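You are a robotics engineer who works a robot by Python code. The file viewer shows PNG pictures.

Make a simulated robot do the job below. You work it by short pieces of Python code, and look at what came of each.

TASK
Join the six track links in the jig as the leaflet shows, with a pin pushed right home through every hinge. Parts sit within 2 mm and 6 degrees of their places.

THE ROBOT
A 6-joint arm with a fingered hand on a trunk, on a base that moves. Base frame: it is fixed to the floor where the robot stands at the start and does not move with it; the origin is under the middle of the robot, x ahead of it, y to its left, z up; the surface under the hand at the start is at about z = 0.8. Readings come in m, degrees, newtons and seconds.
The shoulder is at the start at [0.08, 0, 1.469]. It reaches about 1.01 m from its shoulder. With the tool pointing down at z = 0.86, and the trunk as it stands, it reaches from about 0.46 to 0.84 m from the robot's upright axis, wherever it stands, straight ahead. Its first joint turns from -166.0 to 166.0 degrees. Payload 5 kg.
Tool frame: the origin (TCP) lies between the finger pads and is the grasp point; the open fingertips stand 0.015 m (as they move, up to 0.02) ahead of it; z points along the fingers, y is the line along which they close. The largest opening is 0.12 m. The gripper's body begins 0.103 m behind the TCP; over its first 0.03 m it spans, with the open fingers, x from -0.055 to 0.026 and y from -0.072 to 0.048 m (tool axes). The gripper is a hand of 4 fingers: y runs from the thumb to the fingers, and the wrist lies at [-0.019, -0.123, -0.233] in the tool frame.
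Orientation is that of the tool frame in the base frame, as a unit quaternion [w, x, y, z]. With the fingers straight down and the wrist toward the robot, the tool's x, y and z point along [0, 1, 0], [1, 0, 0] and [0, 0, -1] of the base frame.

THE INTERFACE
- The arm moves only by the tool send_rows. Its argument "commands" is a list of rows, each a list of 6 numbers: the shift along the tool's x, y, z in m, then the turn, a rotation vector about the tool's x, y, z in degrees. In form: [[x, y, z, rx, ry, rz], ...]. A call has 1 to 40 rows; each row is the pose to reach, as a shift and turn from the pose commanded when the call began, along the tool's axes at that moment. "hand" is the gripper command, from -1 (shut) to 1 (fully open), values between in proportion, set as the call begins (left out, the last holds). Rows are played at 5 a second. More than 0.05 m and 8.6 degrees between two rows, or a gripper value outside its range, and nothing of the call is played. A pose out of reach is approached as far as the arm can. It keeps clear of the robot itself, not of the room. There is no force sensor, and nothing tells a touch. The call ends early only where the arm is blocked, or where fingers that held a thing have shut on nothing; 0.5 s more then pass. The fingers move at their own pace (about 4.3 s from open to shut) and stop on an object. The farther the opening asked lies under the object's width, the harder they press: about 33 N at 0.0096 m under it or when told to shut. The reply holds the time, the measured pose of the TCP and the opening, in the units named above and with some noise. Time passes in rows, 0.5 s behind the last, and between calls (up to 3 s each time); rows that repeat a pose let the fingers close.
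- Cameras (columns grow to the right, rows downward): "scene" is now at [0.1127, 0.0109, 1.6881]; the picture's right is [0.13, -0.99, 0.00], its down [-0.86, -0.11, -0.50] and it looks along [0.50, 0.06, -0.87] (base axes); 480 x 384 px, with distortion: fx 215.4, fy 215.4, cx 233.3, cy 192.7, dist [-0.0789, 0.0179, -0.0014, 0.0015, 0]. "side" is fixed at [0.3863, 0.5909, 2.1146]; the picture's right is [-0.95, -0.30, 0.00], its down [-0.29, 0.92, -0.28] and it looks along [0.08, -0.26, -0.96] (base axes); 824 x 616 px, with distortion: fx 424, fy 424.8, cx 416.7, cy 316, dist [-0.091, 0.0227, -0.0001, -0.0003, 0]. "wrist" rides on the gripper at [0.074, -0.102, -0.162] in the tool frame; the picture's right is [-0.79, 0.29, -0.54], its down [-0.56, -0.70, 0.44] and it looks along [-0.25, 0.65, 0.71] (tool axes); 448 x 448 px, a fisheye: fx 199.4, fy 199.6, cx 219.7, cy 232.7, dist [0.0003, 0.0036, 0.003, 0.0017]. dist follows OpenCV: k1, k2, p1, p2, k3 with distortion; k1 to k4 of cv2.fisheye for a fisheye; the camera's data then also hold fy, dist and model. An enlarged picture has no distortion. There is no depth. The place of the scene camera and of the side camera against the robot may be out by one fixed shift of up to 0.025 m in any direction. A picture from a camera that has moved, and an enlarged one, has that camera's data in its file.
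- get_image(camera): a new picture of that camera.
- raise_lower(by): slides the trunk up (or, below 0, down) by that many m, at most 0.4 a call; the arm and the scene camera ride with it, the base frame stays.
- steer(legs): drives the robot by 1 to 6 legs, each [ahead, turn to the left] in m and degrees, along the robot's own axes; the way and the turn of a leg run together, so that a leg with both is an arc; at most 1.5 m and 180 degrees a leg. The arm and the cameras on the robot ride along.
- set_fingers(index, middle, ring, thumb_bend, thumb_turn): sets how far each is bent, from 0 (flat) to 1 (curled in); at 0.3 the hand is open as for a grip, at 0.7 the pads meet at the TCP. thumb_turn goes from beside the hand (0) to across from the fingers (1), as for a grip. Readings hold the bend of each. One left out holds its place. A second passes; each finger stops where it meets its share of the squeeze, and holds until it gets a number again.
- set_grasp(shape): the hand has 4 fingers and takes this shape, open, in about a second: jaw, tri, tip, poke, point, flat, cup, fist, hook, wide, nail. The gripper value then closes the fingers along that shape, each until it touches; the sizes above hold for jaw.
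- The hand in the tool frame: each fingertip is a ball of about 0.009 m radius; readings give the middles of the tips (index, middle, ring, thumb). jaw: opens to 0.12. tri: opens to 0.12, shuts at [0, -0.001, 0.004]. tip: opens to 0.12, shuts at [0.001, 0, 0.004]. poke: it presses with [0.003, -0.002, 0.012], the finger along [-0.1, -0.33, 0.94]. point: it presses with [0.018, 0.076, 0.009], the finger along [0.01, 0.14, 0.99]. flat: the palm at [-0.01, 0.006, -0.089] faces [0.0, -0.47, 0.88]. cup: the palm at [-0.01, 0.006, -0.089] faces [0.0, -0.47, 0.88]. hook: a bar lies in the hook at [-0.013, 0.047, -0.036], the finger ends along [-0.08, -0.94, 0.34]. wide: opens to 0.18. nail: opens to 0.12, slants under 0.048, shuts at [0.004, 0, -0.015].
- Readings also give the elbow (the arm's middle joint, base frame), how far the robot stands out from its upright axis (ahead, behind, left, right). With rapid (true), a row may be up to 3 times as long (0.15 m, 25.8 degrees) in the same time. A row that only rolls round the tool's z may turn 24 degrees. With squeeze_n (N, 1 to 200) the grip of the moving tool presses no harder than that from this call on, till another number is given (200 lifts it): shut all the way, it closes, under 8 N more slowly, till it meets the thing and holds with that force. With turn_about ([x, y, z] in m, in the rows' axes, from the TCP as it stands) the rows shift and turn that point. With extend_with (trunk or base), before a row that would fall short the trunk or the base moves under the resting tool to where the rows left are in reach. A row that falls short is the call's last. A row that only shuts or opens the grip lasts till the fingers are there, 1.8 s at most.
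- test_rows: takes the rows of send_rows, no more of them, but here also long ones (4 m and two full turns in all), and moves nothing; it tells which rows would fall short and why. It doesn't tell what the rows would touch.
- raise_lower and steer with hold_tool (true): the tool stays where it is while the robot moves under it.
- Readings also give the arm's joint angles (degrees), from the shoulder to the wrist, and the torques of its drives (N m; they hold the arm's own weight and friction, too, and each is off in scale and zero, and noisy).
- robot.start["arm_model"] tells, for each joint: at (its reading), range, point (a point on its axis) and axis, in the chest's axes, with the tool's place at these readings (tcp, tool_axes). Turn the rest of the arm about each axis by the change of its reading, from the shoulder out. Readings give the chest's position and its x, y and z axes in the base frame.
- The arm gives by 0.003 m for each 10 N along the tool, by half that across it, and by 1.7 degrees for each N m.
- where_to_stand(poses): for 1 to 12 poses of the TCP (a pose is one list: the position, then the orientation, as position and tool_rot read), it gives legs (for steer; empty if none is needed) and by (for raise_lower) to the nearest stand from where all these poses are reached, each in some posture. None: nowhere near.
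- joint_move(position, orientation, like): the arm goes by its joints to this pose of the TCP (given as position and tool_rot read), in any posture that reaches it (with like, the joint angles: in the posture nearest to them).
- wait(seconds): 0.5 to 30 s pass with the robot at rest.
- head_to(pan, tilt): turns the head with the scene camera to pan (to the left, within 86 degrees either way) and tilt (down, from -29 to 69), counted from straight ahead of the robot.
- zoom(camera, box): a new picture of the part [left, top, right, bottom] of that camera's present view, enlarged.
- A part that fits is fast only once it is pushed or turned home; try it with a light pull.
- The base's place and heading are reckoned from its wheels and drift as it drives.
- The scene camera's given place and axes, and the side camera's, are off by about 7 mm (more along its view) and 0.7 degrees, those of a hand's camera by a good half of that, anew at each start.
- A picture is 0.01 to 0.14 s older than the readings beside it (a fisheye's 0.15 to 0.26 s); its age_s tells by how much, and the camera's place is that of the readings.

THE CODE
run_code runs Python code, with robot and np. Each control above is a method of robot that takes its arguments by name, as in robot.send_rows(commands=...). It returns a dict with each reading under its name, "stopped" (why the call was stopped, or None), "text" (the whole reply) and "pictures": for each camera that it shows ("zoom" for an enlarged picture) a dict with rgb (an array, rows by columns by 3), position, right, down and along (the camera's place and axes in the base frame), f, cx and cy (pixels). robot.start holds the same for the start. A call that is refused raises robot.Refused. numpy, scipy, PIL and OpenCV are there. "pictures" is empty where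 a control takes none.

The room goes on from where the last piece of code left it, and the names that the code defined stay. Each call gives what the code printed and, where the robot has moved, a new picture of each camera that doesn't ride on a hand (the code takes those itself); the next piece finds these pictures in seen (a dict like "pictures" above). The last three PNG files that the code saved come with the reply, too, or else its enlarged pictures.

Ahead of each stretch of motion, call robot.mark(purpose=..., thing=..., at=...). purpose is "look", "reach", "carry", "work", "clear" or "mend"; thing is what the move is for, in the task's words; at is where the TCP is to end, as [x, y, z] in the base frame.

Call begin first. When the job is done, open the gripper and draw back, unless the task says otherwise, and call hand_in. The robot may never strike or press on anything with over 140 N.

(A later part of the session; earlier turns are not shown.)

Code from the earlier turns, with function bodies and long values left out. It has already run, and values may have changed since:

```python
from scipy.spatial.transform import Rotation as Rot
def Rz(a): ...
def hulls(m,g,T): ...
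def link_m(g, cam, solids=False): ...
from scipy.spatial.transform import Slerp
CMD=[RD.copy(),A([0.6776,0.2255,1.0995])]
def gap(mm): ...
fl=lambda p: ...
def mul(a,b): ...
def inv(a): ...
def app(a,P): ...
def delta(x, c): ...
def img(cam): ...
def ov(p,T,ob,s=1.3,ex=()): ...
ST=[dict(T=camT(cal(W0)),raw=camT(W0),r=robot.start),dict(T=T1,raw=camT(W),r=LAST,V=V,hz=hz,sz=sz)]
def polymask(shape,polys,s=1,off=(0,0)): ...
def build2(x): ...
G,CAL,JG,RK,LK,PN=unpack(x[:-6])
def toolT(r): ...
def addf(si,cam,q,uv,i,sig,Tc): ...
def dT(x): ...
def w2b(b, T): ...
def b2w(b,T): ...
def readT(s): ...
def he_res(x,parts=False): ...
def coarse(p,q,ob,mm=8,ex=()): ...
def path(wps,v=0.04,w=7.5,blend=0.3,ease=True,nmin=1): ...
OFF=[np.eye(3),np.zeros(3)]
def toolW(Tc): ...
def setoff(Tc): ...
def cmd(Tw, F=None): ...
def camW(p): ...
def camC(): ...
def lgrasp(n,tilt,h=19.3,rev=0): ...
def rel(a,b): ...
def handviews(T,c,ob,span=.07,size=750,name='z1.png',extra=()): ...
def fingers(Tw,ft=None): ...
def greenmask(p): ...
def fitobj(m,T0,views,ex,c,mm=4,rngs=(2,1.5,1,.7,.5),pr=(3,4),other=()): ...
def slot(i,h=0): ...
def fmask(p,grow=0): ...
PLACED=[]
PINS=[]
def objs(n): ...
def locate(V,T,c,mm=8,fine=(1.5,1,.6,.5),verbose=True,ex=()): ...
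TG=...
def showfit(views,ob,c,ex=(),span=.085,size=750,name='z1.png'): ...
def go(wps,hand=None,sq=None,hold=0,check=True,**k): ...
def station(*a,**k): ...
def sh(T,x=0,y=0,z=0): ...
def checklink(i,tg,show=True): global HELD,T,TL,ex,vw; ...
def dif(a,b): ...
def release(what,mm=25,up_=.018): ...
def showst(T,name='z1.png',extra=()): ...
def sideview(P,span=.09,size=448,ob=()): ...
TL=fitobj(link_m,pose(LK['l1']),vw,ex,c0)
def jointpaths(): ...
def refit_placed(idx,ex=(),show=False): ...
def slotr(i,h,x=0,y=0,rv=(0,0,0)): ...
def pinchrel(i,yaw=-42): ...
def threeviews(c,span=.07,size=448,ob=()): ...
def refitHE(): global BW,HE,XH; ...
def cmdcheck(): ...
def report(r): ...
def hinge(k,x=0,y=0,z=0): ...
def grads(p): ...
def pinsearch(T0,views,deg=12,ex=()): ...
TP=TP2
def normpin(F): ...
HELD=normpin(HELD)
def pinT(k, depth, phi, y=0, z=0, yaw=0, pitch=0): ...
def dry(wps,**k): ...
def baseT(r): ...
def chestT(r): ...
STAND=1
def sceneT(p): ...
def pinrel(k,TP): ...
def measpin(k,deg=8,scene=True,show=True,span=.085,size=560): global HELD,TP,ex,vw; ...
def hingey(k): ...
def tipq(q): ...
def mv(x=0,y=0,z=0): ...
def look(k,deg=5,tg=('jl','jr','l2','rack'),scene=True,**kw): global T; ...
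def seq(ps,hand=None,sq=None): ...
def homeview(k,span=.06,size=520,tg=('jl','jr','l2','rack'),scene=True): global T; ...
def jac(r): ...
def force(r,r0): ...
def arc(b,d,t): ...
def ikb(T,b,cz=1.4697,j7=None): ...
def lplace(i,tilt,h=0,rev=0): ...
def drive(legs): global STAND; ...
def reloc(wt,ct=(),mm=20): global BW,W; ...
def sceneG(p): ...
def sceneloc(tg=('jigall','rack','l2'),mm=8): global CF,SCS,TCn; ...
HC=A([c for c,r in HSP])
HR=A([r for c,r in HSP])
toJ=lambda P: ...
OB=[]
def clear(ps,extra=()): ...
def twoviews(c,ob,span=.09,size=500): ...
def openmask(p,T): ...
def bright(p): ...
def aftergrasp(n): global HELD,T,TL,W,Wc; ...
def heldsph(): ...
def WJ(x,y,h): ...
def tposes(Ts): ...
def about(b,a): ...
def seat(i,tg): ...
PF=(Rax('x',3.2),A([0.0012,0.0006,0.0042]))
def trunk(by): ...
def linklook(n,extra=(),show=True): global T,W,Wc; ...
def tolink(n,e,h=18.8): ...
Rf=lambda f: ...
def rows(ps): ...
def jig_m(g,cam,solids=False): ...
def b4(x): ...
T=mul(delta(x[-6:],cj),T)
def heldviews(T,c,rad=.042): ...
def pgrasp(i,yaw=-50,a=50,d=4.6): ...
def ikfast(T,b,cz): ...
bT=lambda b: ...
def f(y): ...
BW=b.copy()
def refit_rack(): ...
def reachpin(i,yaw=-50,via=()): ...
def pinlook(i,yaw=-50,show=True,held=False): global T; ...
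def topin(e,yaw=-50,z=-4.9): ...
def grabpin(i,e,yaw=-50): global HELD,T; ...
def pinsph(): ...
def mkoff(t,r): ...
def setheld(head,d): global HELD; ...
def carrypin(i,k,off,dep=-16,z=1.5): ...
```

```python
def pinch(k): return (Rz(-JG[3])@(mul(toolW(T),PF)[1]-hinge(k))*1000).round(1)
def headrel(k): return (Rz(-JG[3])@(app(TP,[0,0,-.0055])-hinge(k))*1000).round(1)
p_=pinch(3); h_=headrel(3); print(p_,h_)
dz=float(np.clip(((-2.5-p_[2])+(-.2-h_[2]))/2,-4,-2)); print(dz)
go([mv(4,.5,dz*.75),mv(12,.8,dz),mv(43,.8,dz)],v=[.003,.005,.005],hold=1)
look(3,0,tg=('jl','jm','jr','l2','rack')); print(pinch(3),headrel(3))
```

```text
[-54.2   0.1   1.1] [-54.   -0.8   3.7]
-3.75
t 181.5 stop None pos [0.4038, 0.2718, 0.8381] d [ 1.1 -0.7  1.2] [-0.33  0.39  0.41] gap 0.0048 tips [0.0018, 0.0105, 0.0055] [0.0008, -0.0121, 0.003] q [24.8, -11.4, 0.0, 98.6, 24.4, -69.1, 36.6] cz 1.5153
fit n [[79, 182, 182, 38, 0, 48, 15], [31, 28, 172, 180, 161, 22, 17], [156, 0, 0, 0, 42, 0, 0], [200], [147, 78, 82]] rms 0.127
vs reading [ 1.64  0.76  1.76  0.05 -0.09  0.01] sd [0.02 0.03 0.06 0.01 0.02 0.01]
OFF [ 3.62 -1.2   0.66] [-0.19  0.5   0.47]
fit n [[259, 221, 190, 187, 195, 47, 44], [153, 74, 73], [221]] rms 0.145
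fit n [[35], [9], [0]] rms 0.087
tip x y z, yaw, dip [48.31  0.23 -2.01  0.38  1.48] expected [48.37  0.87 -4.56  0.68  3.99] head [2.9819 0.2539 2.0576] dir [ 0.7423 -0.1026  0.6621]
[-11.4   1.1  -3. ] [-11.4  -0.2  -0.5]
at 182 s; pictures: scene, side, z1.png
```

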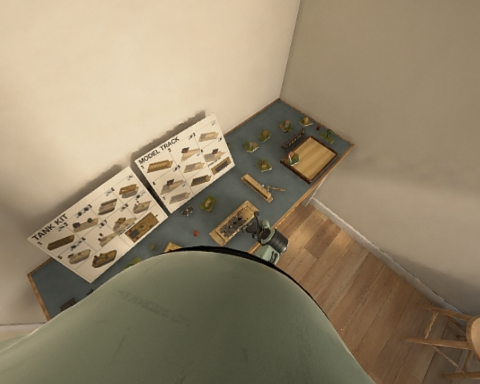

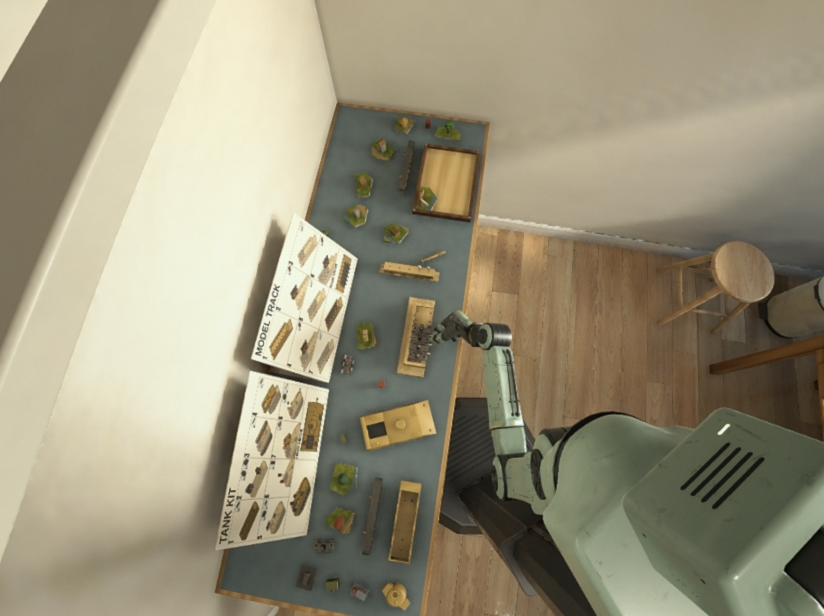

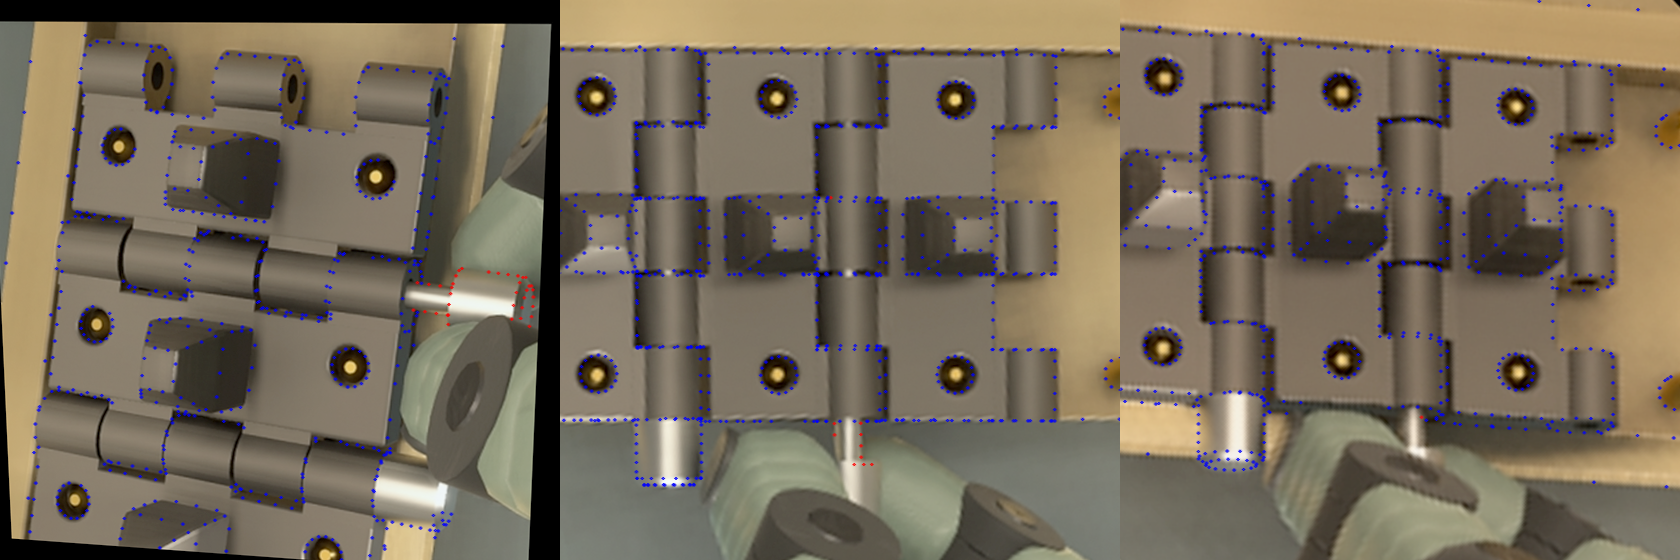

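```python
def pushhome(k,name,g=13,**kw):
    p_=pinch(k); dy=-.2-p_[1]; dz=-1.2-p_[2]; bx=-28.8-p_[0]
    robot.mark(purpose='work',thing=f'push the {name} pin right home',at=fl(mv(bx+14,dy,dz)[1]))
    seq([mv(0),mv(-5,dy*.8,dz*.6),mv(-12,dy,dz),mv(bx,dy,dz)],hand=gap(g))
    seq([mv(0),mv(3),mv(6),mv(8.5),mv(11),mv(12.8),mv(14),mv(14)],hand=-1,sq=12)
    homeview(k,**kw)
pushhome(3,'third',tg=('jl','jm','jr','l2','rack'))
```

```text
t 183.6 stop None pos [0.3854, 0.266, 0.8385] d [-0.4 -2.2 -0.2] [-0.27  0.39  0.3 ] gap 0.0127 tips [0.002, 0.0153, 0.0047] [0.001, -0.0152, 0.0028] q [28.3, -11.7, 0.0, 99.2, 25.4, -70.8, 33.3] cz 1.5153
t 186.1 stop None pos [0.398, 0.2691, 0.8407] d [-1.5 -1.5  2. ] [-0.27  0.45  0.2 ] gap 0.0001 tips [0.0037, 0.0053, 0.0048] [0.0001, -0.0064, 0.0037] q [25.8, -11.4, 0.0, 99.1, 24.5, -69.9, 36.0] cz 1.5155
fit n [[80, 182, 187, 46, 0, 49, 34], [32, 31, 179, 195, 157, 22, 36], [155, 0, 0, 0, 46, 0, 0], [204], [147, 78, 82]] rms 0.126
vs reading [ 1.83  1.2   2.37  0.1  -0.06 -0.05] sd [0.02 0.02 0.06 0.01 0.02 0.01]
OFF [ 1.72 -1.82  1.4 ] [-0.2   0.57  0.38]
fit n [[267, 226, 192, 190, 200, 48, 43], [153, 75, 72], [222]] rms 0.144
pinch vs hole [-16.7  -0.5  -0.5]
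at 186 s; pictures: scene, side, z1.png
```

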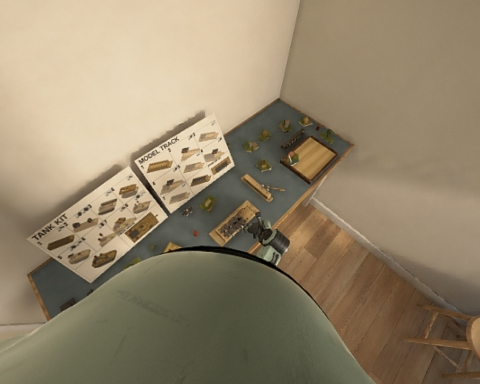

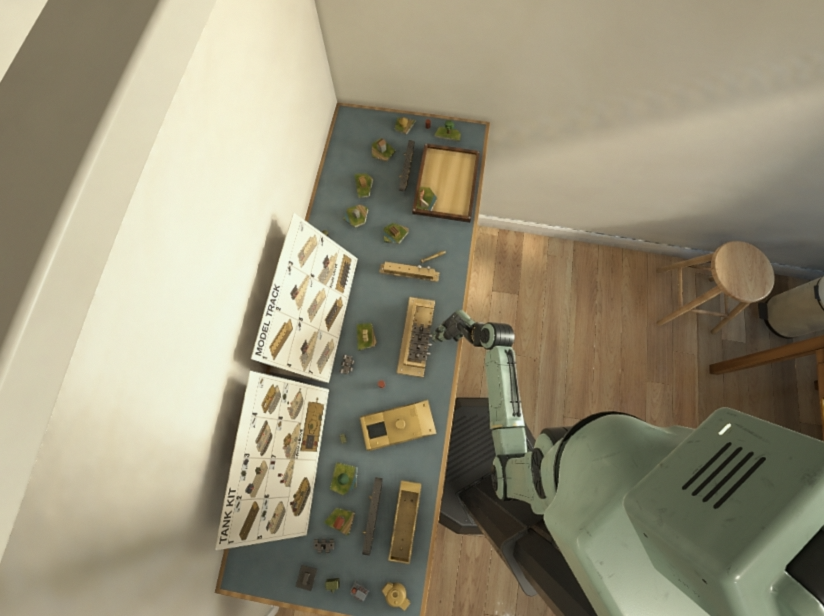

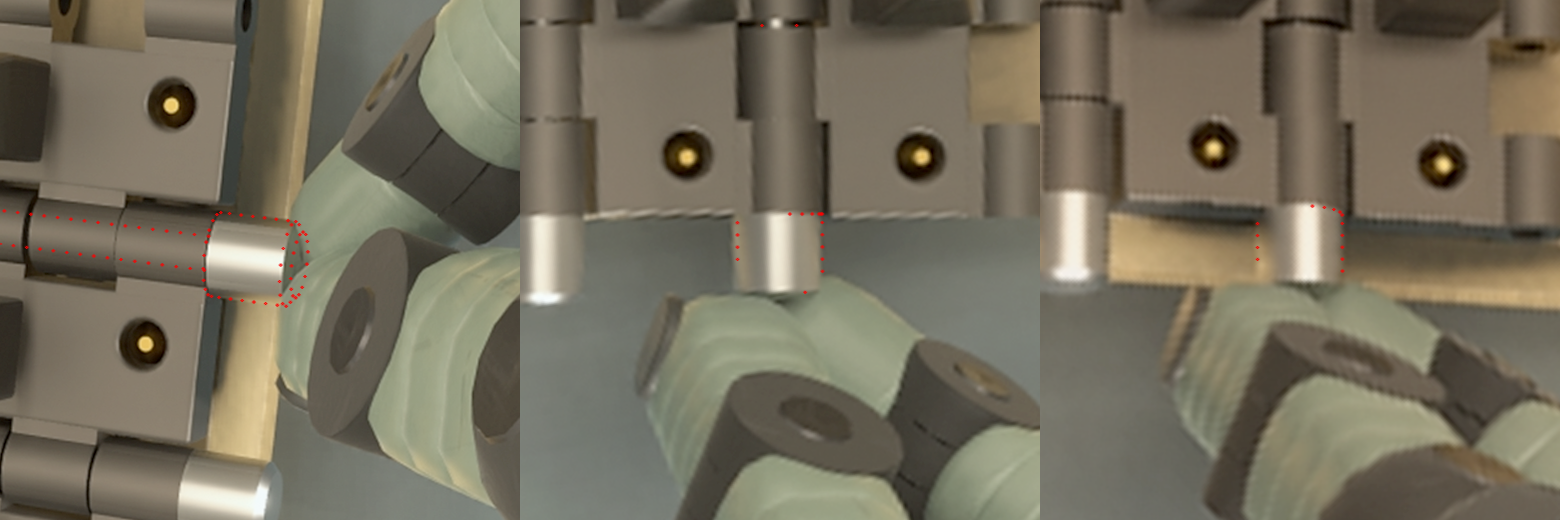

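```python
PINS.append(pinT(3,G['S']+.3,0))
print({k:np.round(v,2) for k,v in LK.items()}, JG, BW); print(OB)
```

```text
{'l1': array([659.76, 196.94, 805.42, -11.73]), 'l2': array([642.06, 420.02, 805.42,  96.98]), 'l3': array([374.24, 280.78, 805.42, -70.07]), 'l4': array([ 933.69, -271.55,  805.42, -103.05]), 'l5': array([905.16, -89.39, 805.42, 151.19]), 'l6': array([530.66, 928.59, 805.42,  18.98])} [453.6769 266.2741 805.4218   8.7079] [-4.9477 11.8994 -6.1445  0.1165  0.0422  1.3063  0.7011]
[('house', array([ 0.7291, -0.4677,  0.8174]), 0.02, 0.06), ('crate', array([ 0.7684, -0.3121,  0.8174]), 0.02, 0.035), ('rock', array([ 0.7689, -0.1917,  0.8174]), 0.02, 0.035), ('logs', array([ 0.6252, -0.145 ,  0.8174]), 0.022, 0.035), ('bags', array([0.6577, 0.2203, 0.8174]), 0.025, 0.035), ('barrel', array([0.5848, 0.3601, 0.8174]), 0.012, 0.035), ('hut', array([ 0.6688, -0.5908,  0.8174]), 0.02, 0.05), ('tree', array([ 0.5067, -0.5852,  0.8174]), 0.02, 0.07), ('hullA', array([0.5502, 0.4865, 0.8174]), 0.045, 0.05), ('hullB', array([0.4601, 0.4486, 0.8174]), 0.045, 0.05), ('fir', array([0.643 , 0.6454, 0.8174]), 0.02, 0.07), ('well', array([0.6325, 0.76  , 0.8174]), 0.022, 0.06), ('track1', array([0.5462, 0.6768, 0.8174]), 0.015, 0.045), ('track2', array([0.5436, 0.7397, 0.8174]), 0.015, 0.045), ('track3', array([0.5407, 0.8041, 0.8174]), 0.015, 0.045), ('tub1', array([0.4533, 0.6757, 0.8174]), 0.035, 0.045), ('tub2', array([0.4478, 0.7971, 0.8174]), 0.035, 0.045), ('deck', array([0.6976, 0.9243, 0.8174]), 0.03, 0.03), ('box', array([0.6194, 0.9315, 0.8174]), 0.02, 0.03), ('engine', array([0.5428, 0.9341, 0.8174]), 0.025, 0.04)]
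at 186 s; pictures: none, as the robot has not moved
```

```python
OFF[:]=mkoff([3,1,-1],[-.1,.4,.2])
for tl in (-5,0,5,10,15,20):
    g_=lgrasp('l2',tl,18.7); p_=lplace(5,tl); print('tilt',tl)
    dry([(g_[0],g_[1]+[0,0,.06]),g_]); clear([g_]); dry([p_]); clear([p_])
for s in ST[-40:]:
    if s['stand']==STAND:
        Tw=toolW(s['T']); Tb=w2b(BW,Tw); print(s['cmd'][1].round(3),((Tb[1]-s['cmd'][1])*1000).round(1),np.degrees(Rot.from_matrix(Tb[0]@s['cmd'][0].T).as_rotvec()).round(2),np.round(s['r']['joint angles']))
```

```text
tilt -5
n 26 min [ -19.  -14.    2.   -7. -114.   40.] max [ 25.  52. 106.  46. -68. 172.] end [ -5.  41.   2.  46. -76. 172.] err 235.9
{'table': (8, 2), 'leaflet': (17, 11), 'bags': (33, 5)}
n 18 min [ 21. -11.  85.  26. -84. -74.] max [ 27.   5.  98.  40. -69.  32.] end [ 21.   5.  85.  40. -84. -74.] err 0.0
{'horn4': (13, 0), 'jig': (1, 2)}
tilt 0
n 26 min [ -17.  -14.    2.   -4. -113.   40.] max [ 25.  51. 105.  48. -69. 172.] end [ -5.  41.   2.  48. -76. 172.] err 215.5
{'table': (9, 2), 'leaflet': (23, 11), 'bags': (33, 5)}
n 18 min [ 21. -11.  89.  26. -80. -75.] max [ 27.   3.  98.  39. -69.  32.] end [ 21.   3.  89.  39. -80. -75.] err 0.0
{'horn4': (13, 0), 'jig': (1, 2)}
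tilt 5
n 26 min [ -16.  -13.    2.   -2. -112.   40.] max [ 25.  51. 105.  50. -69. 172.] end [ -5.  41.   2.  50. -75. 172.] err 195.2
{'table': (9, 2), 'leaflet': (28, 11), 'bags': (32, 5)}
n 18 min [ 20. -11.  92.  26. -76. -77.] max [ 27.  -0.  98.  38. -69.  32.] end [ 20.  -0.  92.  38. -76. -77.] err 0.0
{'horn4': (12, 0), 'jig': (1, 2)}
tilt 10
n 26 min [ -14.  -13.    2.    1. -110.   40.] max [ 25.  51. 104.  52. -69. 172.] end [ -5.  41.   2.  52. -75. 172.] err 175.2
{'table': (9, 2), 'leaflet': (33, 2), 'bags': (31, 5)}
n 19 min [ 19. -11.  95.  26. -72. -80.] max [ 27.  -3.  99.  37. -67.  33.] end [ 19.  -3.  95.  37. -72. -80.] err 0.0
{'horn4': (12, 0), 'jig': (1, 2)}
tilt 15
n 26 min [ -12.  -13.    2.    3. -109.   40.] max [ 25.  50. 104.  54. -70. 172.] end [ -5.  41.   2.  54. -75. 172.] err 155.6
{'table': (9, 2), 'leaflet': (33, 2), 'bags': (30, 6)}
n 19 min [ 18. -11.  97.  25. -69. -82.] max [ 26.  -5.  99.  36. -65.  33.] end [ 18.  -5.  97.  36. -67. -82.] err 0.0
{'horn4': (12, 0), 'jig': (1, 2)}
tilt 20
n 26 min [ -11.  -12.    2.    5. -108.   40.] max [ 25.  49. 103.  55. -70. 172.] end [ -5.  41.   2.  55. -75. 172.] err 136.8
{'table': (9, 2), 'leaflet': (33, 2), 'bags': (28, 6)}
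n 20 min [ 16. -12.  99.  25. -69. -84.] max [ 26.  -8. 100.  35. -61.  33.] end [ 16.  -8.  99.  35. -62. -84.] err 0.0
{'horn4': (11, 0), 'jig': (1, 2)}
[0.586 0.091 0.885] [ 3.5  0.5 -1.4] [-0.34  0.37  0.13] [-14.  23.   0.  54. -64. -54.  26.]
[0.583 0.09  0.87 ] [ 2.8  0.7 -1.4] [-0.34  0.23  0.24] [-14.  24.   0.  51. -66. -53.  29.]
[0.584 0.09  0.869] [ 3.   0.2 -0.9] [-0.3   0.16  0.28] [-14.  24.   0.  50. -67. -53.  30.]
[0.331 0.284 0.844] [ 4.6 -0.3  3. ] [0.26 0.5  0.11] [ 38. -15.   0. 103.  28. -78.  22.]
[0.337 0.287 0.837] [ 3.  -1.   1.8] [-0.04  0.55  0.42] [ 37. -16.   0. 103.  27. -75.  24.]
[0.348 0.289 0.838] [ 3.  -1.5  1.4] [-0.05  0.57  0.43] [ 34. -16.   0. 103.  26. -74.  27.]
[0.348 0.289 0.838] [ 3.  -1.5  1.4] [-0.05  0.57  0.43] [ 34. -16.   0. 103.  26. -74.  27.]
[0.348 0.289 0.838] [ 3.  -1.5  1.4] [-0.05  0.57  0.43] [ 34. -16.   0. 103.  26. -74.  27.]
[0.356 0.289 0.838] [ 3.2 -1.3  1.3] [-0.05  0.6   0.45] [ 32. -15.   0. 102.  26. -73.  28.]
[0.398 0.298 0.837] [ 2.1 -1.3  1.4] [-0.06  0.54  0.43] [ 23. -14.   0. 102.  24. -69.  37.]
[0.395 0.298 0.838] [ 1.7 -1.9  0.6] [-0.07  0.6   0.38] [ 24. -15.   0. 102.  24. -69.  36.]
[0.553 0.084 0.884] [ 3.6  1.1 -1.2] [-0.21  0.56  0.2 ] [-12.  18.   0.  61. -62. -54.  22.]
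[0.552 0.084 0.87 ] [ 3.3  1.2 -0.7] [-0.21  0.51  0.27] [-12.  19.   0.  58. -64. -52.  25.]
[0.553 0.084 0.869] [ 3.8  0.4 -0.8] [-0.13  0.51  0.1 ] [-12.  19.   0.  57. -64. -52.  25.]
[0.339 0.259 0.84 ] [ 4.1 -1.1 -0.2] [-0.12  0.38  0.46] [ 38. -12.   0. 100.  28. -75.  25.]
[0.352 0.264 0.841] [ 3.2 -0.3  0.8] [-0.19  0.52  0.47] [ 35. -13.   0. 100.  27. -74.  27.]
[0.36  0.264 0.841] [ 3.6 -1.4  1. ] [-0.18  0.54  0.47] [ 33. -12.   0. 100.  26. -73.  29.]
[0.403 0.272 0.837] [ 3.6 -1.2  0.7] [-0.19  0.5   0.47] [ 25. -11.   0.  99.  24. -69.  37.]
[0.4   0.271 0.839] [ 1.7 -1.8  1.4] [-0.2   0.57  0.38] [ 26. -11.   0.  99.  24. -70.  36.]
at 186 s; pictures: none, as the robot has not moved
```

```python
for tl in (-5,0,5,10,15):
    g_=lgrasp('l2',tl,18.7); p_=lplace(5,tl,80); print('tilt',tl)
    dry([p_,(g_[0],g_[1]+[0,0,.06]),g_]); clear([g_])
print(robot.start['arm_model'] if False else [j['range'] for j in robot.start['arm_model']['joints']] if 'joints' in robot.start['arm_model'] else robot.start['arm_model'])
print(np.c_[HC,HR].round(3))
```

```text
tilt -5
n 31 min [ -19.  -11.   12.   26. -106. -130.] max [ 27.  47.  99.  42. -70.  32.] end [ -19.   47.   12.   31.  -85. -130.] err 8.7
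{'table': (8, 2), 'leaflet': (17, 11), 'bags': (33, 5)}
tilt 0
n 31 min [ -18.  -11.   22.   26. -105. -131.] max [ 27.  41. 101.  41. -70.  32.] end [ -18.   41.   22.   33.  -88. -131.] err 0.0
{'table': (9, 2), 'leaflet': (23, 11), 'bags': (33, 5)}
tilt 5
n 32 min [ -17.  -11.   36.   26. -103. -131.] max [ 27.  34. 104.  41. -70.  33.] end [ -17.   34.   36.   35.  -92. -131.] err 0.0
{'table': (9, 2), 'leaflet': (28, 11), 'bags': (32, 5)}
tilt 10
n 32 min [ -15.  -11.   44.   25. -102. -134.] max [ 27.  30. 107.  42. -70.  33.] end [ -15.   30.   44.   38.  -92. -134.] err 0.0
{'table': (9, 2), 'leaflet': (33, 2), 'bags': (31, 5)}
tilt 15
n 32 min [ -14.  -12.   49.   25. -101. -136.] max [ 26.  26. 109.  43. -69.  33.] end [ -14.   26.   49.   40.  -92. -136.] err 0.0
{'table': (9, 2), 'leaflet': (33, 2), 'bags': (30, 6)}
{'at': [-23.43, 30.11, 0.0, 101.4, -13.93, -96.65, 17.44], 'range': [[-164.0, 164.0], [-66.0, 124.0], [0.0, 0.0], [2.0, 147.0], [-164.0, 164.0], [-115.0, 115.0], [-172.0, 172.0]], 'point': [[0.0799, -0.0001, 0.1051], [0.0799, -0.0001, 0.0001], [0.1361, 0.0243, -0.1056], [0.298, 0.0944, -0.3327], [0.3963, 0.137, -0.2896], [0.5551, 0.2058, -0.1364], [0.5972, 0.2058, -0.1923]], 'axis': [[0.0001, 0.0001, -1.0], [0.3976, -0.9176, 0.0], [0.0, 0.0, 0.0], [0.3976, -0.9176, 0.0], [0.687, 0.2977, 0.6628], [0.2396, -0.954, 0.1802], [0.6018, 0.0003, -0.7986]], 'slides': [False, False, False, False, False, False, False], 'tcp': [0.678, 0.2253, -0.3694], 'tool_axes': [[-0.0002, 1.0, 0.0003], [1.0, 0.0002, 0.0], [0.0, 0.0003, -1.0]]}
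[[ 0.     0.     0.     0.012]
 [ 0.003  0.022  0.004  0.01 ]
 [ 0.    -0.023  0.003  0.011]
 [ 0.004  0.035 -0.016  0.013]
 [ 0.006  0.045 -0.04   0.014]
 [ 0.003 -0.033 -0.018  0.014]
 [ 0.004 -0.04  -0.05   0.017]
 [ 0.    -0.035 -0.08   0.024]
 [ 0.008  0.025 -0.09   0.02 ]
 [-0.04   0.025 -0.09   0.02 ]
 [-0.015  0.03  -0.035  0.014]
 [-0.036  0.03  -0.042  0.014]
 [-0.013  0.008 -0.035  0.013]
 [-0.035  0.006 -0.044  0.013]
 [-0.04  -0.02  -0.12   0.025]
 [-0.015 -0.04  -0.14   0.045]
 [ 0.078 -0.115 -0.172  0.028]
 [-0.019 -0.085 -0.185  0.045]
 [-0.019 -0.123 -0.233  0.06 ]]
at 186 s; pictures: none, as the robot has not moved
```

```python
OFF[:]=mkoff([3,0.5,-2],[-.1,.4,.2])
g_=lgrasp('l2',10,18.7); p_=lplace(5,10,80)
sl=Slerp([0,1],Rot.from_matrix([CMD[0],p_[0]])); sl2=Slerp([0,1],Rot.from_matrix([p_[0],g_[0]]))
top=g_[1]+[0,0,.065]; b1=mv(-20,0,50)[1]
wp=[mv(-14),(sl(.15).as_matrix(),b1),(p_[0],b1*.45+top*.55+[0,0,.04]),(sl2(.93).as_matrix(),top),(g_[0],g_[1]+[0,0,.013])]; kw=dict(v=[.012]+[.045]*3+[.02],w=8.2,blend=.45)
dry(wp,**kw); clear(path(wp,**kw)[3:]); print(robot.test_rows(commands=rows(path(wp,**kw)))['text'])
```

```text
n 31 min [ -15.  -13.   49.   26. -100. -131.] max [ 30.  28. 113.  42. -70.  34.] end [ -15.   28.   49.   38.  -95. -131.] err 0.0
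{'table': (23, 2), 'bags': (35, 5), 'horn2': (33, 0), 'horn3': (24, 1), 'horn4': (26, 1), 'jig': (33, 1)}
every row is in reach
fingertips at the last pose, as now bent (base frame): [[0.629, 0.441, 0.832], [0.633, 0.428, 0.904], [0.653, 0.428, 0.916], [0.634, 0.429, 0.834]]
at 186 s; pictures: scene, side
```

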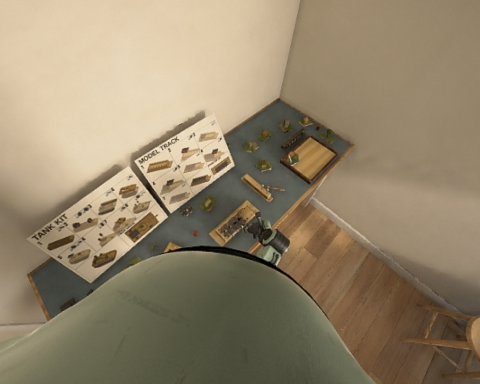

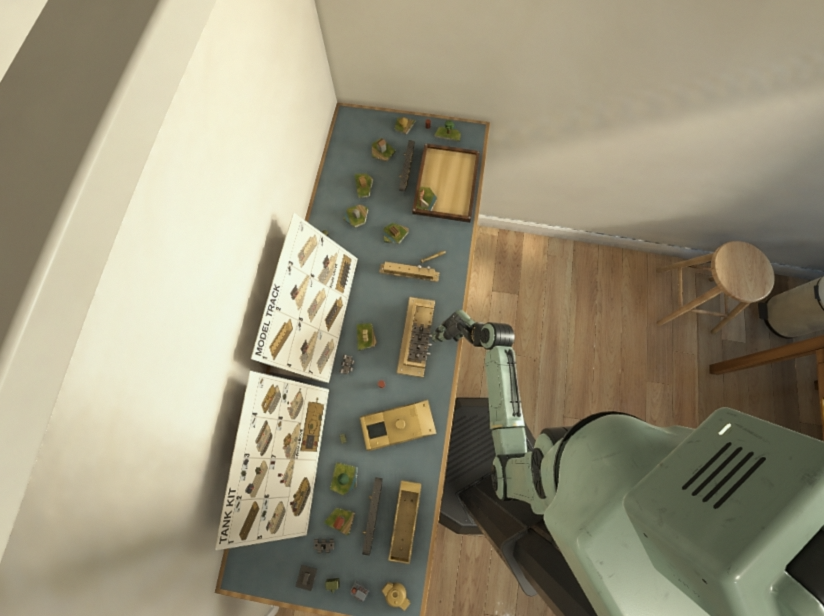

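```python
robot.mark(purpose='reach',thing='fifth track link',at=fl(g_[1]))
go(wp,hand=gap(24),hold=2,**kw)
e=linklook('l2')
```

```text
t 192.9 stop None pos [0.6328, 0.4358, 0.8374] d [ 0.4 -0.3  0.1] [-0.19  0.12  0.04] gap 0.0217 tips [0.001, 0.0207, 0.0052] [0.0006, -0.0231, 0.0037] q [-15.8, 29.0, 0.0, 47.9, 37.6, -94.4, -131.3] cz 1.5136
fit n [[166]] rms 0.091
OFF [ 1.23 -0.99 -1.88] [0.12 0.38 0.23]
pinch in link [-1.16  1.96 31.71] [0.2  0.24 0.37 0.21 0.25 0.15]
at 193 s; pictures: scene, side, z1.png
```

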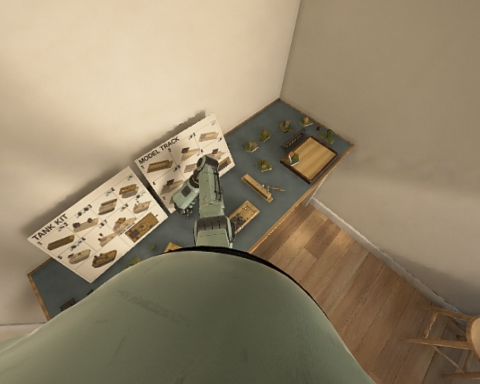

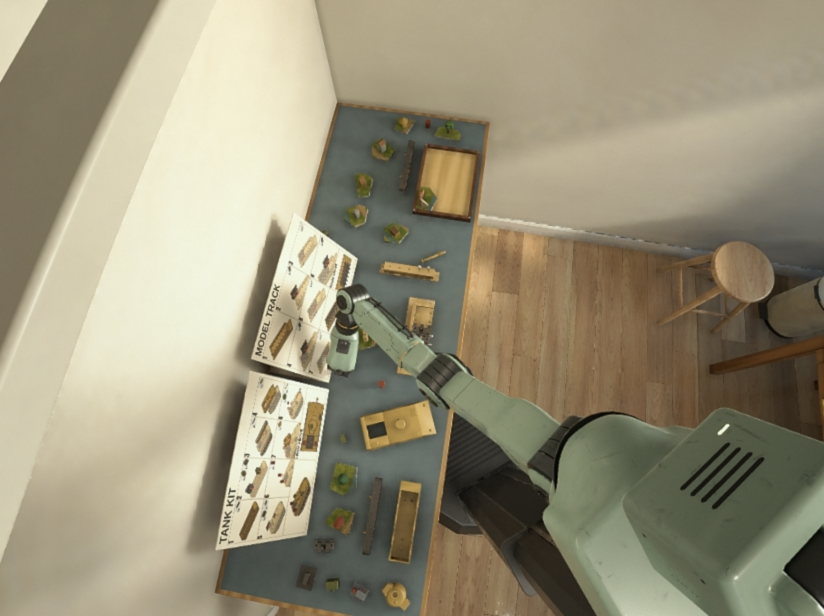

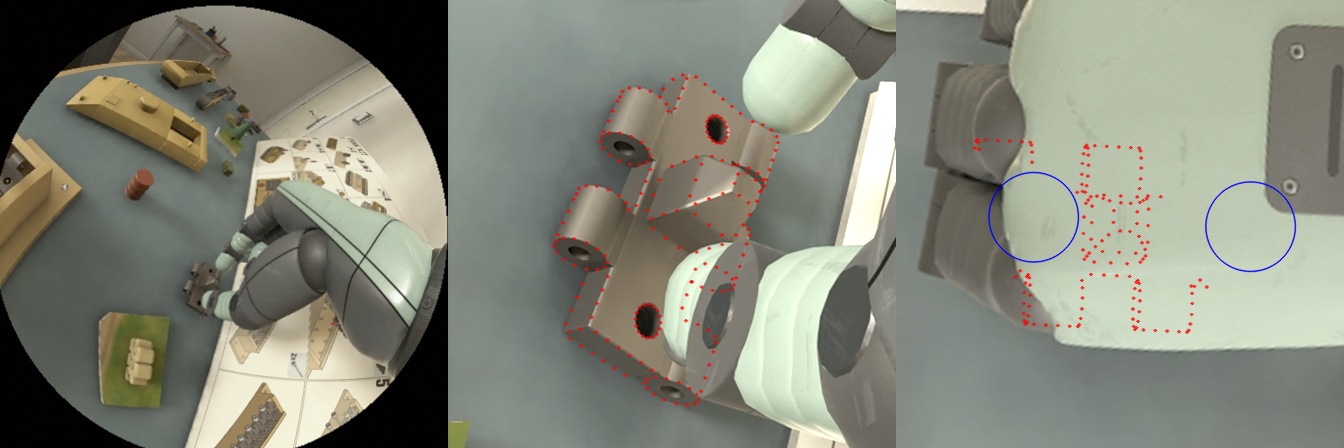

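```python
go([tolink('l2',e,19.3)],v=.005,hold=2)
e=linklook('l2')
```

```text
t 194.7 stop None pos [0.6347, 0.4371, 0.8246] d [ 0.5 -0.4 -0.3] [-0.18  0.01  0.03] gap 0.0254 tips [0.001, 0.0207, 0.0052] [0.0002, -0.0226, 0.003] q [-16.0, 30.3, 0.0, 43.5, 37.5, -91.8, -133.0] cz 1.5136
fit n [[134]] rms 0.098
OFF [ 1.11 -1.64 -1.5 ] [0.06 0.54 0.14]
pinch in link [-0.65  0.23 19.75] [0.23 0.3  0.42 0.25 0.24 0.19]
at 195 s; pictures: scene, side, z1.png
```

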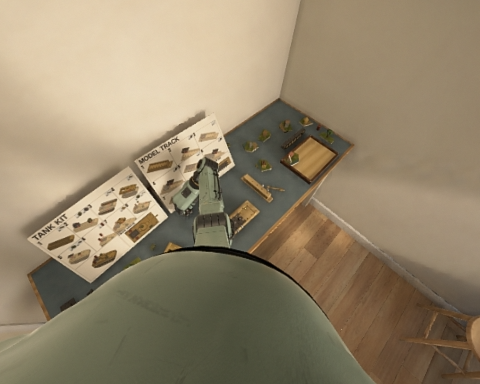

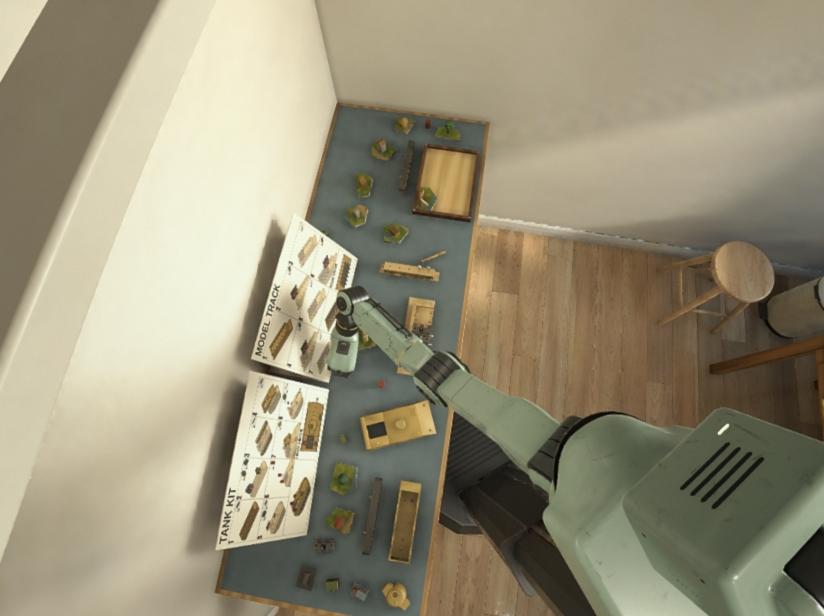

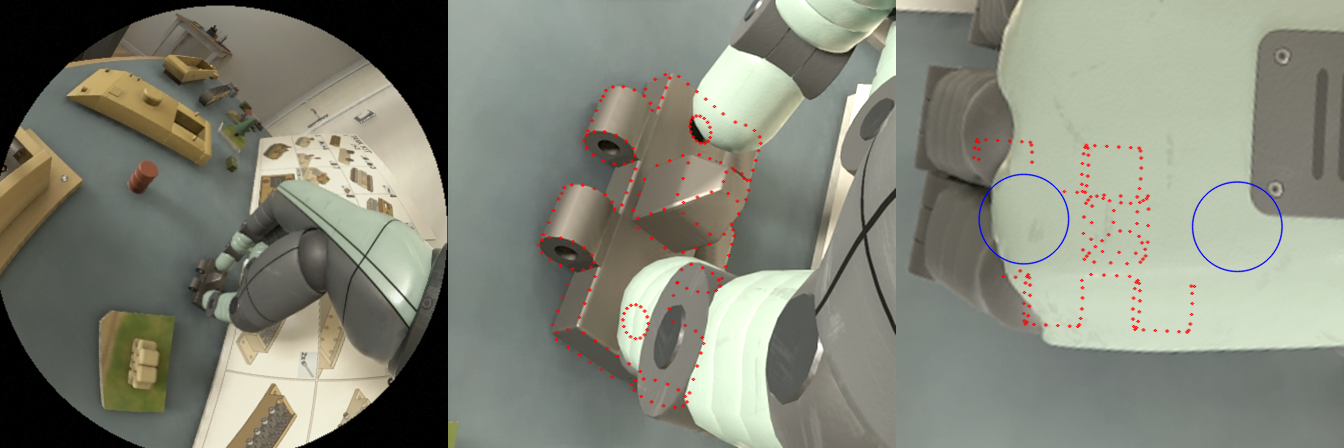

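```python
go([tolink('l2',e)],hand=-1,sq=8,hold=4,ease=False)
aftergrasp('l2')
sceneloc.__defaults__=(('jigall','rack'),)+sceneloc.__defaults__[1:]; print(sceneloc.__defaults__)
TGS=('jl','jm','jr','rack')
print({k:(np.round(toJ(v()[0]),3),v()[1]) for k,v in TG.items()})
```

```text
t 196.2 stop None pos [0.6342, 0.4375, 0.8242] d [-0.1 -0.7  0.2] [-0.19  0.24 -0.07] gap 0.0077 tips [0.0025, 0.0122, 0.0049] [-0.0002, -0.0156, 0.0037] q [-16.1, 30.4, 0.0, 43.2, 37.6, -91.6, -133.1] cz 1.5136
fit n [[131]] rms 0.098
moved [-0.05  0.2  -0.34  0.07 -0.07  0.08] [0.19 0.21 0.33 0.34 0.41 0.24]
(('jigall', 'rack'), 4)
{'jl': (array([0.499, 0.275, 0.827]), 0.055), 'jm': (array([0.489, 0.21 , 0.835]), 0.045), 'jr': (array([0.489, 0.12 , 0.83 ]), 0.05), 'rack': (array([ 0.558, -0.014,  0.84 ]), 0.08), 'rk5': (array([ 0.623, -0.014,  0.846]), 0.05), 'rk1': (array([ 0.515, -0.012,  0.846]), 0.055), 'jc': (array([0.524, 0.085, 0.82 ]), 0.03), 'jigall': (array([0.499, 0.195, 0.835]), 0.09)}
at 196 s; pictures: scene, side, z1.png
```

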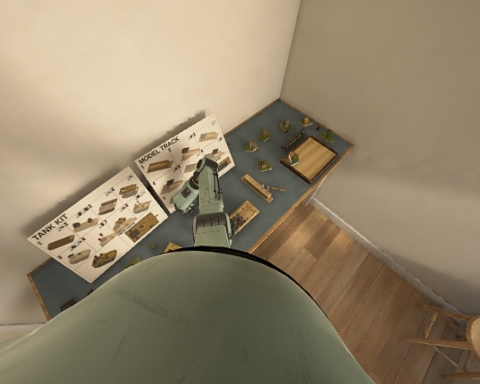

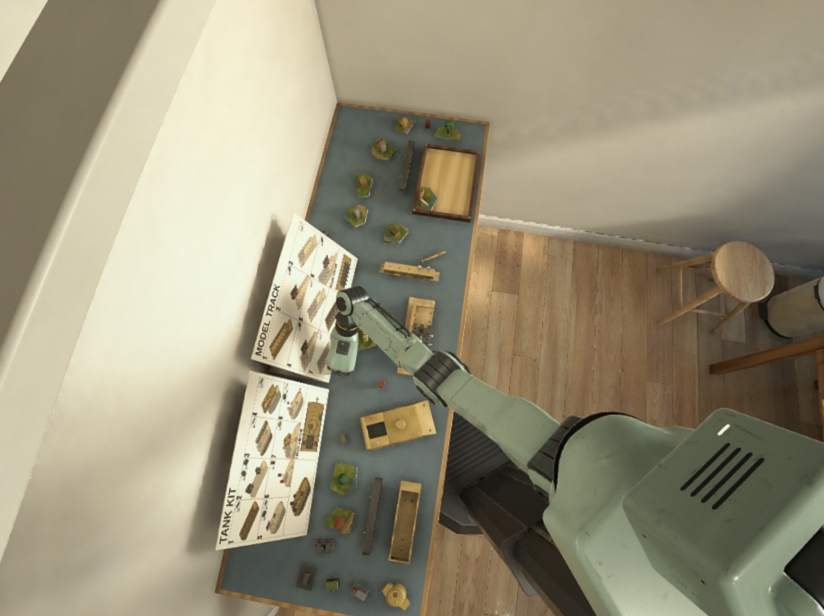

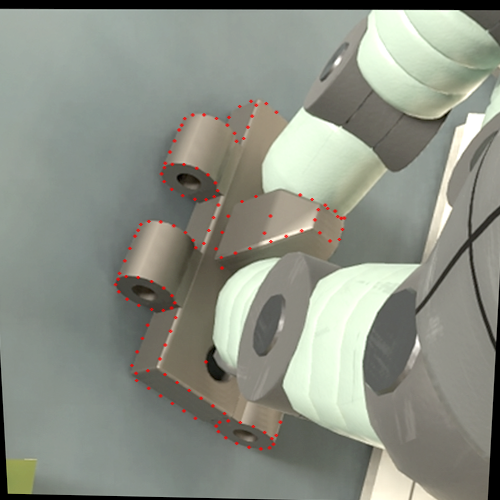

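```python
OFF[:]=mkoff([2.5,-.5,0],[0,.45,.25])
e_=cmd(slot(5,30),HELD); sl=Slerp([0,1],Rot.from_matrix([CMD[0],e_[0]]))
u_=CMD[1]+[-.004,0,.06]; h_=e_[1]+[0,0,.028]
wp=[(CMD[0],CMD[1]+[0,0,.018]),(sl(.06).as_matrix(),u_),(sl(.55).as_matrix(),u_*.45+h_*.55+[0,-.012,.022]),(sl(.97).as_matrix(),h_),e_]; kw=dict(v=[.012,.03,.04,.04,.015],w=8,blend=.45)
E=dry(wp,**kw); clear(path(wp,**kw)[3:],heldsph()); print(G['jf'])
```

```text
n 18 min [ -16.   -3.   46.   36. -101. -132.] max [ 19.  29. 103.  42. -76. -76.] end [ 19.  -3. 101.  36. -76. -76.] err 0.0
{'horn3': (30, 22), 'horn4': (4, 22), 'jig': (19, 20)}
33.66563123986464
at 196 s; pictures: none, as the robot has not moved
```

```python
robot.mark(purpose='carry',thing='fifth track link to the jig',at=fl(cmd(slot(5),HELD)[1]))
go(wp,hold=2,**kw)
checklink(5,list(TGS))
```

```text
t 200.3 stop None pos [0.4551, 0.2346, 0.8883] d [ 2.2 -1.9  1.8] [-0.16  0.57  0.2 ] gap 0.0059 tips [0.0037, 0.0107, 0.0056] [0.0005, -0.0136, 0.0019] q [17.4, -2.6, 0.0, 100.4, 35.1, -75.9, -75.2] cz 1.5136
fit n [[85, 214, 184, 63, 0, 50, 26, 0], [50, 71, 200, 193, 167, 9, 47, 42], [88, 0, 0, 7, 120, 0, 0, 0], [33, 31, 0]] rms 0.123
vs reading [-0.69  1.93  1.36 -0.    0.46 -0.22] sd [0.03 0.02 0.06 0.03 0.06 0.02]
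OFF [ 3.11 -0.67 -0.17] [0.14 0.64 0.31]
fit n [[143], [55]] rms 0.105
link in slot [ 0.38  0.29 28.9   0.08 -0.8   0.52] [0.13 0.14 0.15 0.4  0.31 0.21] slip [-0.13  0.48 -0.77 -0.09 -0.97  0.47]
at 200 s; pictures: scene, side, z1.png
```

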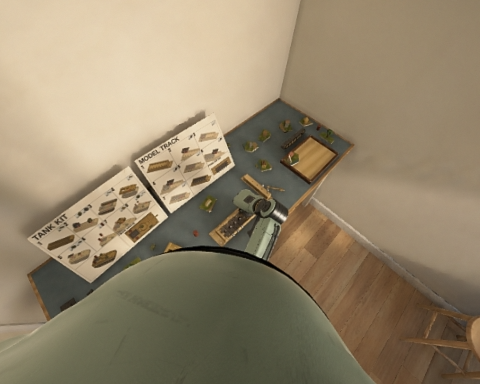

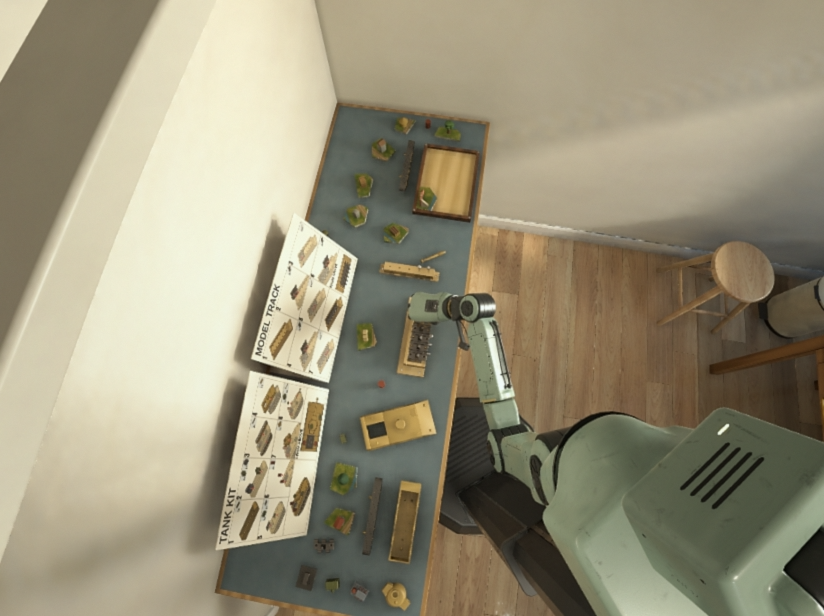

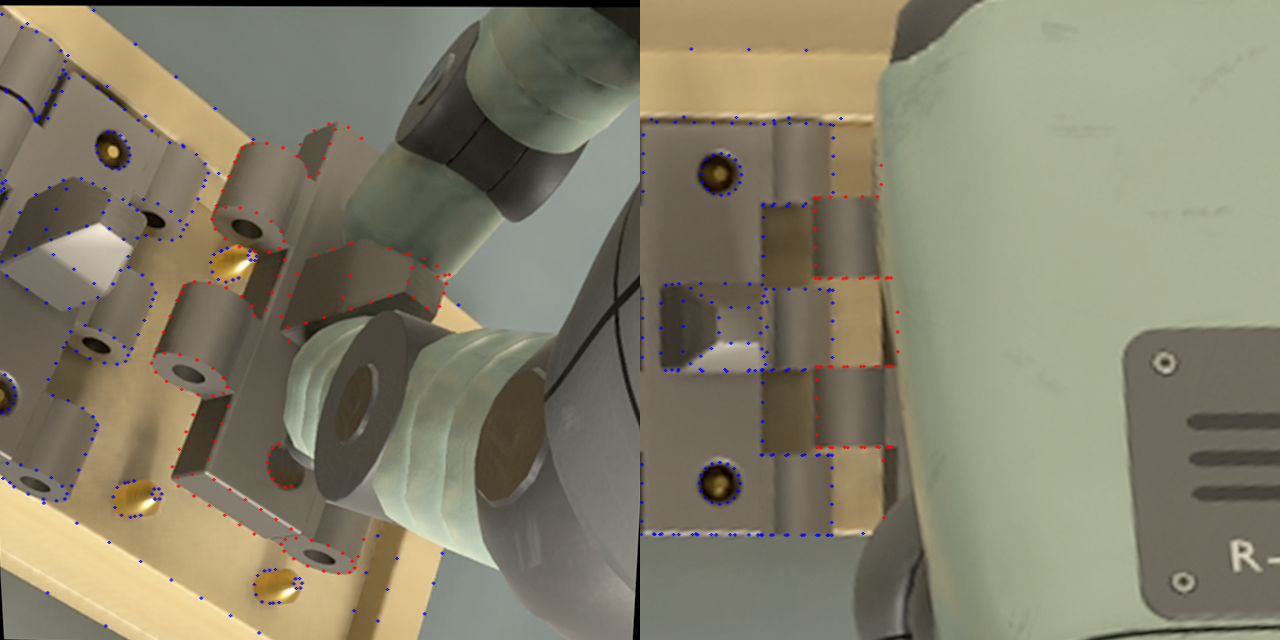

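```python
refit_placed([1,2,3],ex=hulls(link_m,G,TL))
x_=rel(slot(4),PLACED[3])[0]-.1; print(x_)
go([cmd(slotr(5,22,x_,-.1),HELD),cmd(slotr(5,13.5,x_,-.1),HELD)],v=.005,w=2,hold=2)
checklink(5,list(TGS))
```

```text
fit n [[127, 241, 232, 239, 226]] rms 0.129
placed [ 0.4   0.19 -0.06  0.31  0.16  0.35  0.    0.18  0.12 -0.05  0.17]
-0.1
t 202.0 stop None pos [0.4534, 0.2336, 0.8716] d [ 0.6 -2.5  0.8] [-0.06  0.47  0.25] gap 0.0059 tips [0.0037, 0.0107, 0.0056] [0.0005, -0.0136, 0.0019] q [17.2, -2.6, 0.0, 98.0, 34.6, -73.8, -76.1] cz 1.5136
fit n [[84, 203, 186, 69, 0, 48, 23, 0], [32, 68, 198, 187, 147, 8, 51, 50], [41, 0, 0, 7, 104, 0, 0, 0], [25, 0, 0]] rms 0.116
vs reading [ 0.26  2.89  1.78  0.14  0.29 -0.15] sd [0.04 0.02 0.07 0.04 0.06 0.02]
OFF [ 1.94 -0.95 -0.2 ] [0.06 0.62 0.48]
fit n [[138], [43]] rms 0.099
link in slot [-1.36 -0.17 13.43 -0.37 -0.05  0.06] [0.09 0.09 0.16 0.39 0.3  0.21] slip [-0.06  0.03  0.14 -0.28 -0.04 -0.11]
at 202 s; pictures: scene, side, z1.png
```

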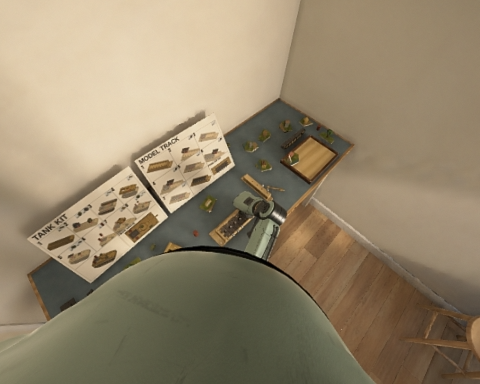

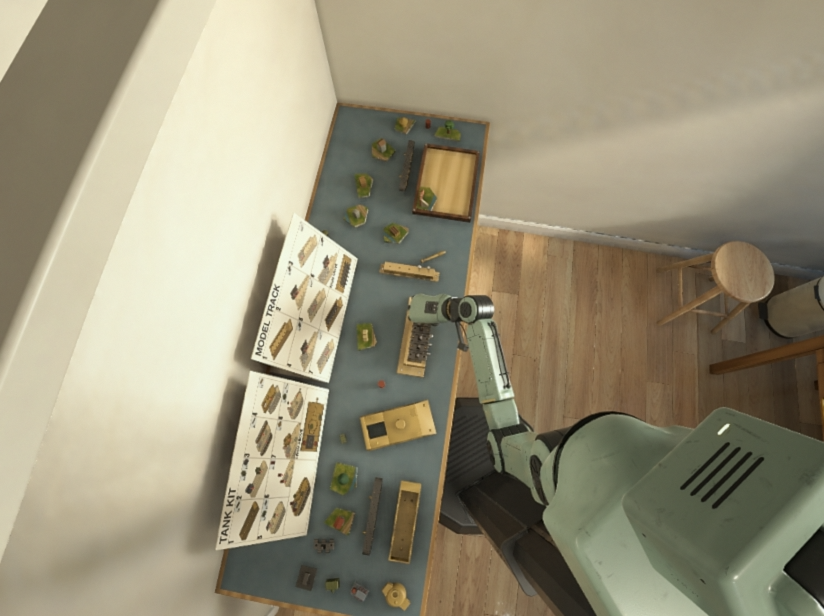

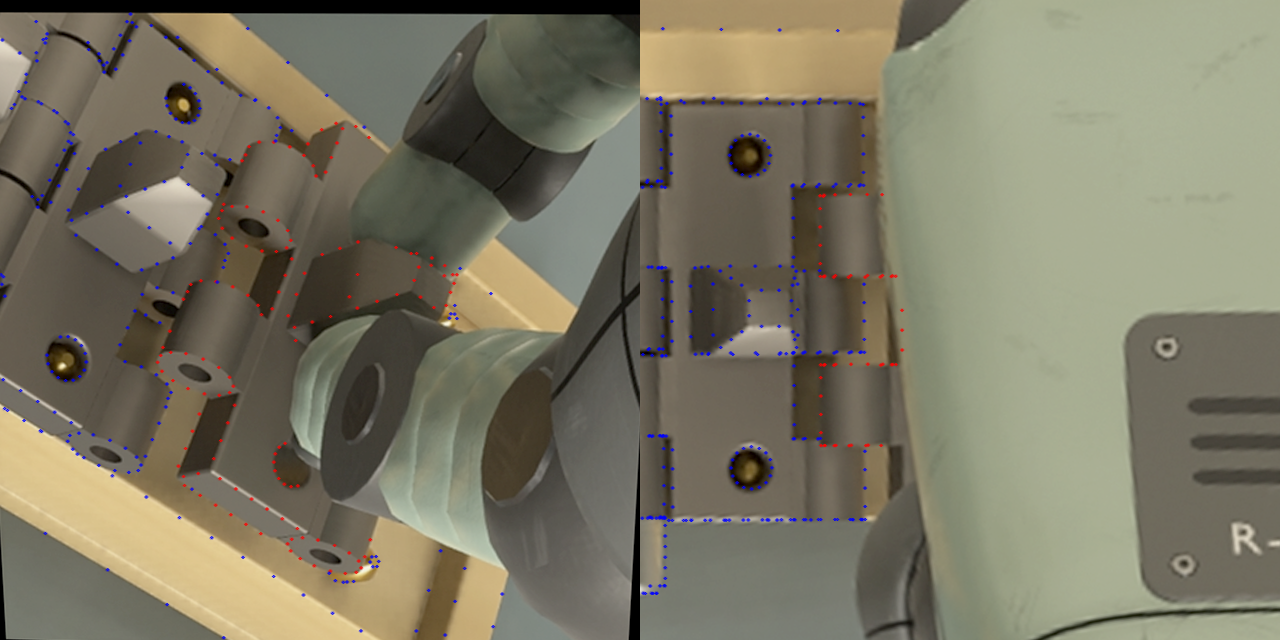

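```python
seat(5,list(TGS))
```

```text
t 203.5 stop None pos [0.4564, 0.2359, 0.8643] d [ 2.4 -0.5  0.6] [-0.06  0.47  0.25] gap 0.006 tips [0.0023, 0.0109, 0.0053] [0.001, -0.0152, 0.0032] q [16.9, -2.5, 0.0, 96.6, 34.7, -72.6, -76.6] cz 1.5136
fit n [[86, 204, 185, 64, 0, 49, 25, 0], [33, 63, 197, 185, 137, 9, 51, 50], [39, 0, 0, 6, 81, 0, 0, 0], [31, 0, 0]] rms 0.117
vs reading [-0.17  1.36  0.46  0.17  0.17 -0.11] sd [0.04 0.02 0.06 0.03 0.06 0.02]
OFF [ 2.43 -0.5  -0.24] [0.01 0.62 0.45]
fit n [[128], [35]] rms 0.101
link in slot [ 0.4   0.26  6.33 -0.51 -0.01 -0.  ] [0.1  0.1  0.18 0.46 0.32 0.23] slip [-0.05  0.03  0.01 -0.1   0.03 -0.03]
t 204.6 stop None pos [0.454, 0.2354, 0.8587] d [ 0.4 -0.6  2. ] [-0.06  0.47  0.25] gap 0.0059 tips [0.0018, 0.0121, 0.0048] [0.0013, -0.0136, 0.003] q [17.1, -2.4, 0.0, 95.5, 35.0, -71.9, -77.3] cz 1.5136
fit n [[84, 201, 185, 60, 0, 48, 18, 0], [32, 68, 204, 191, 146, 7, 51, 49], [31, 0, 0, 5, 93, 0, 0, 0], [24, 0, 0]] rms 0.118
vs reading [-0.57  2.98  0.4   0.16  0.16 -0.12] sd [0.04 0.02 0.07 0.03 0.06 0.02]
OFF [ 2.07 -0.39  0.51] [0.03 0.62 0.45]
fit n [[97], [35]] rms 0.101
link in slot [-0.35  0.24  0.22  0.08  0.18  0.3 ] [0.11 0.12 0.18 0.43 0.32 0.23] slip [0.08 0.17 0.04 0.57 0.2  0.3 ]
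at 205 s; pictures: scene, side, z1.png
```

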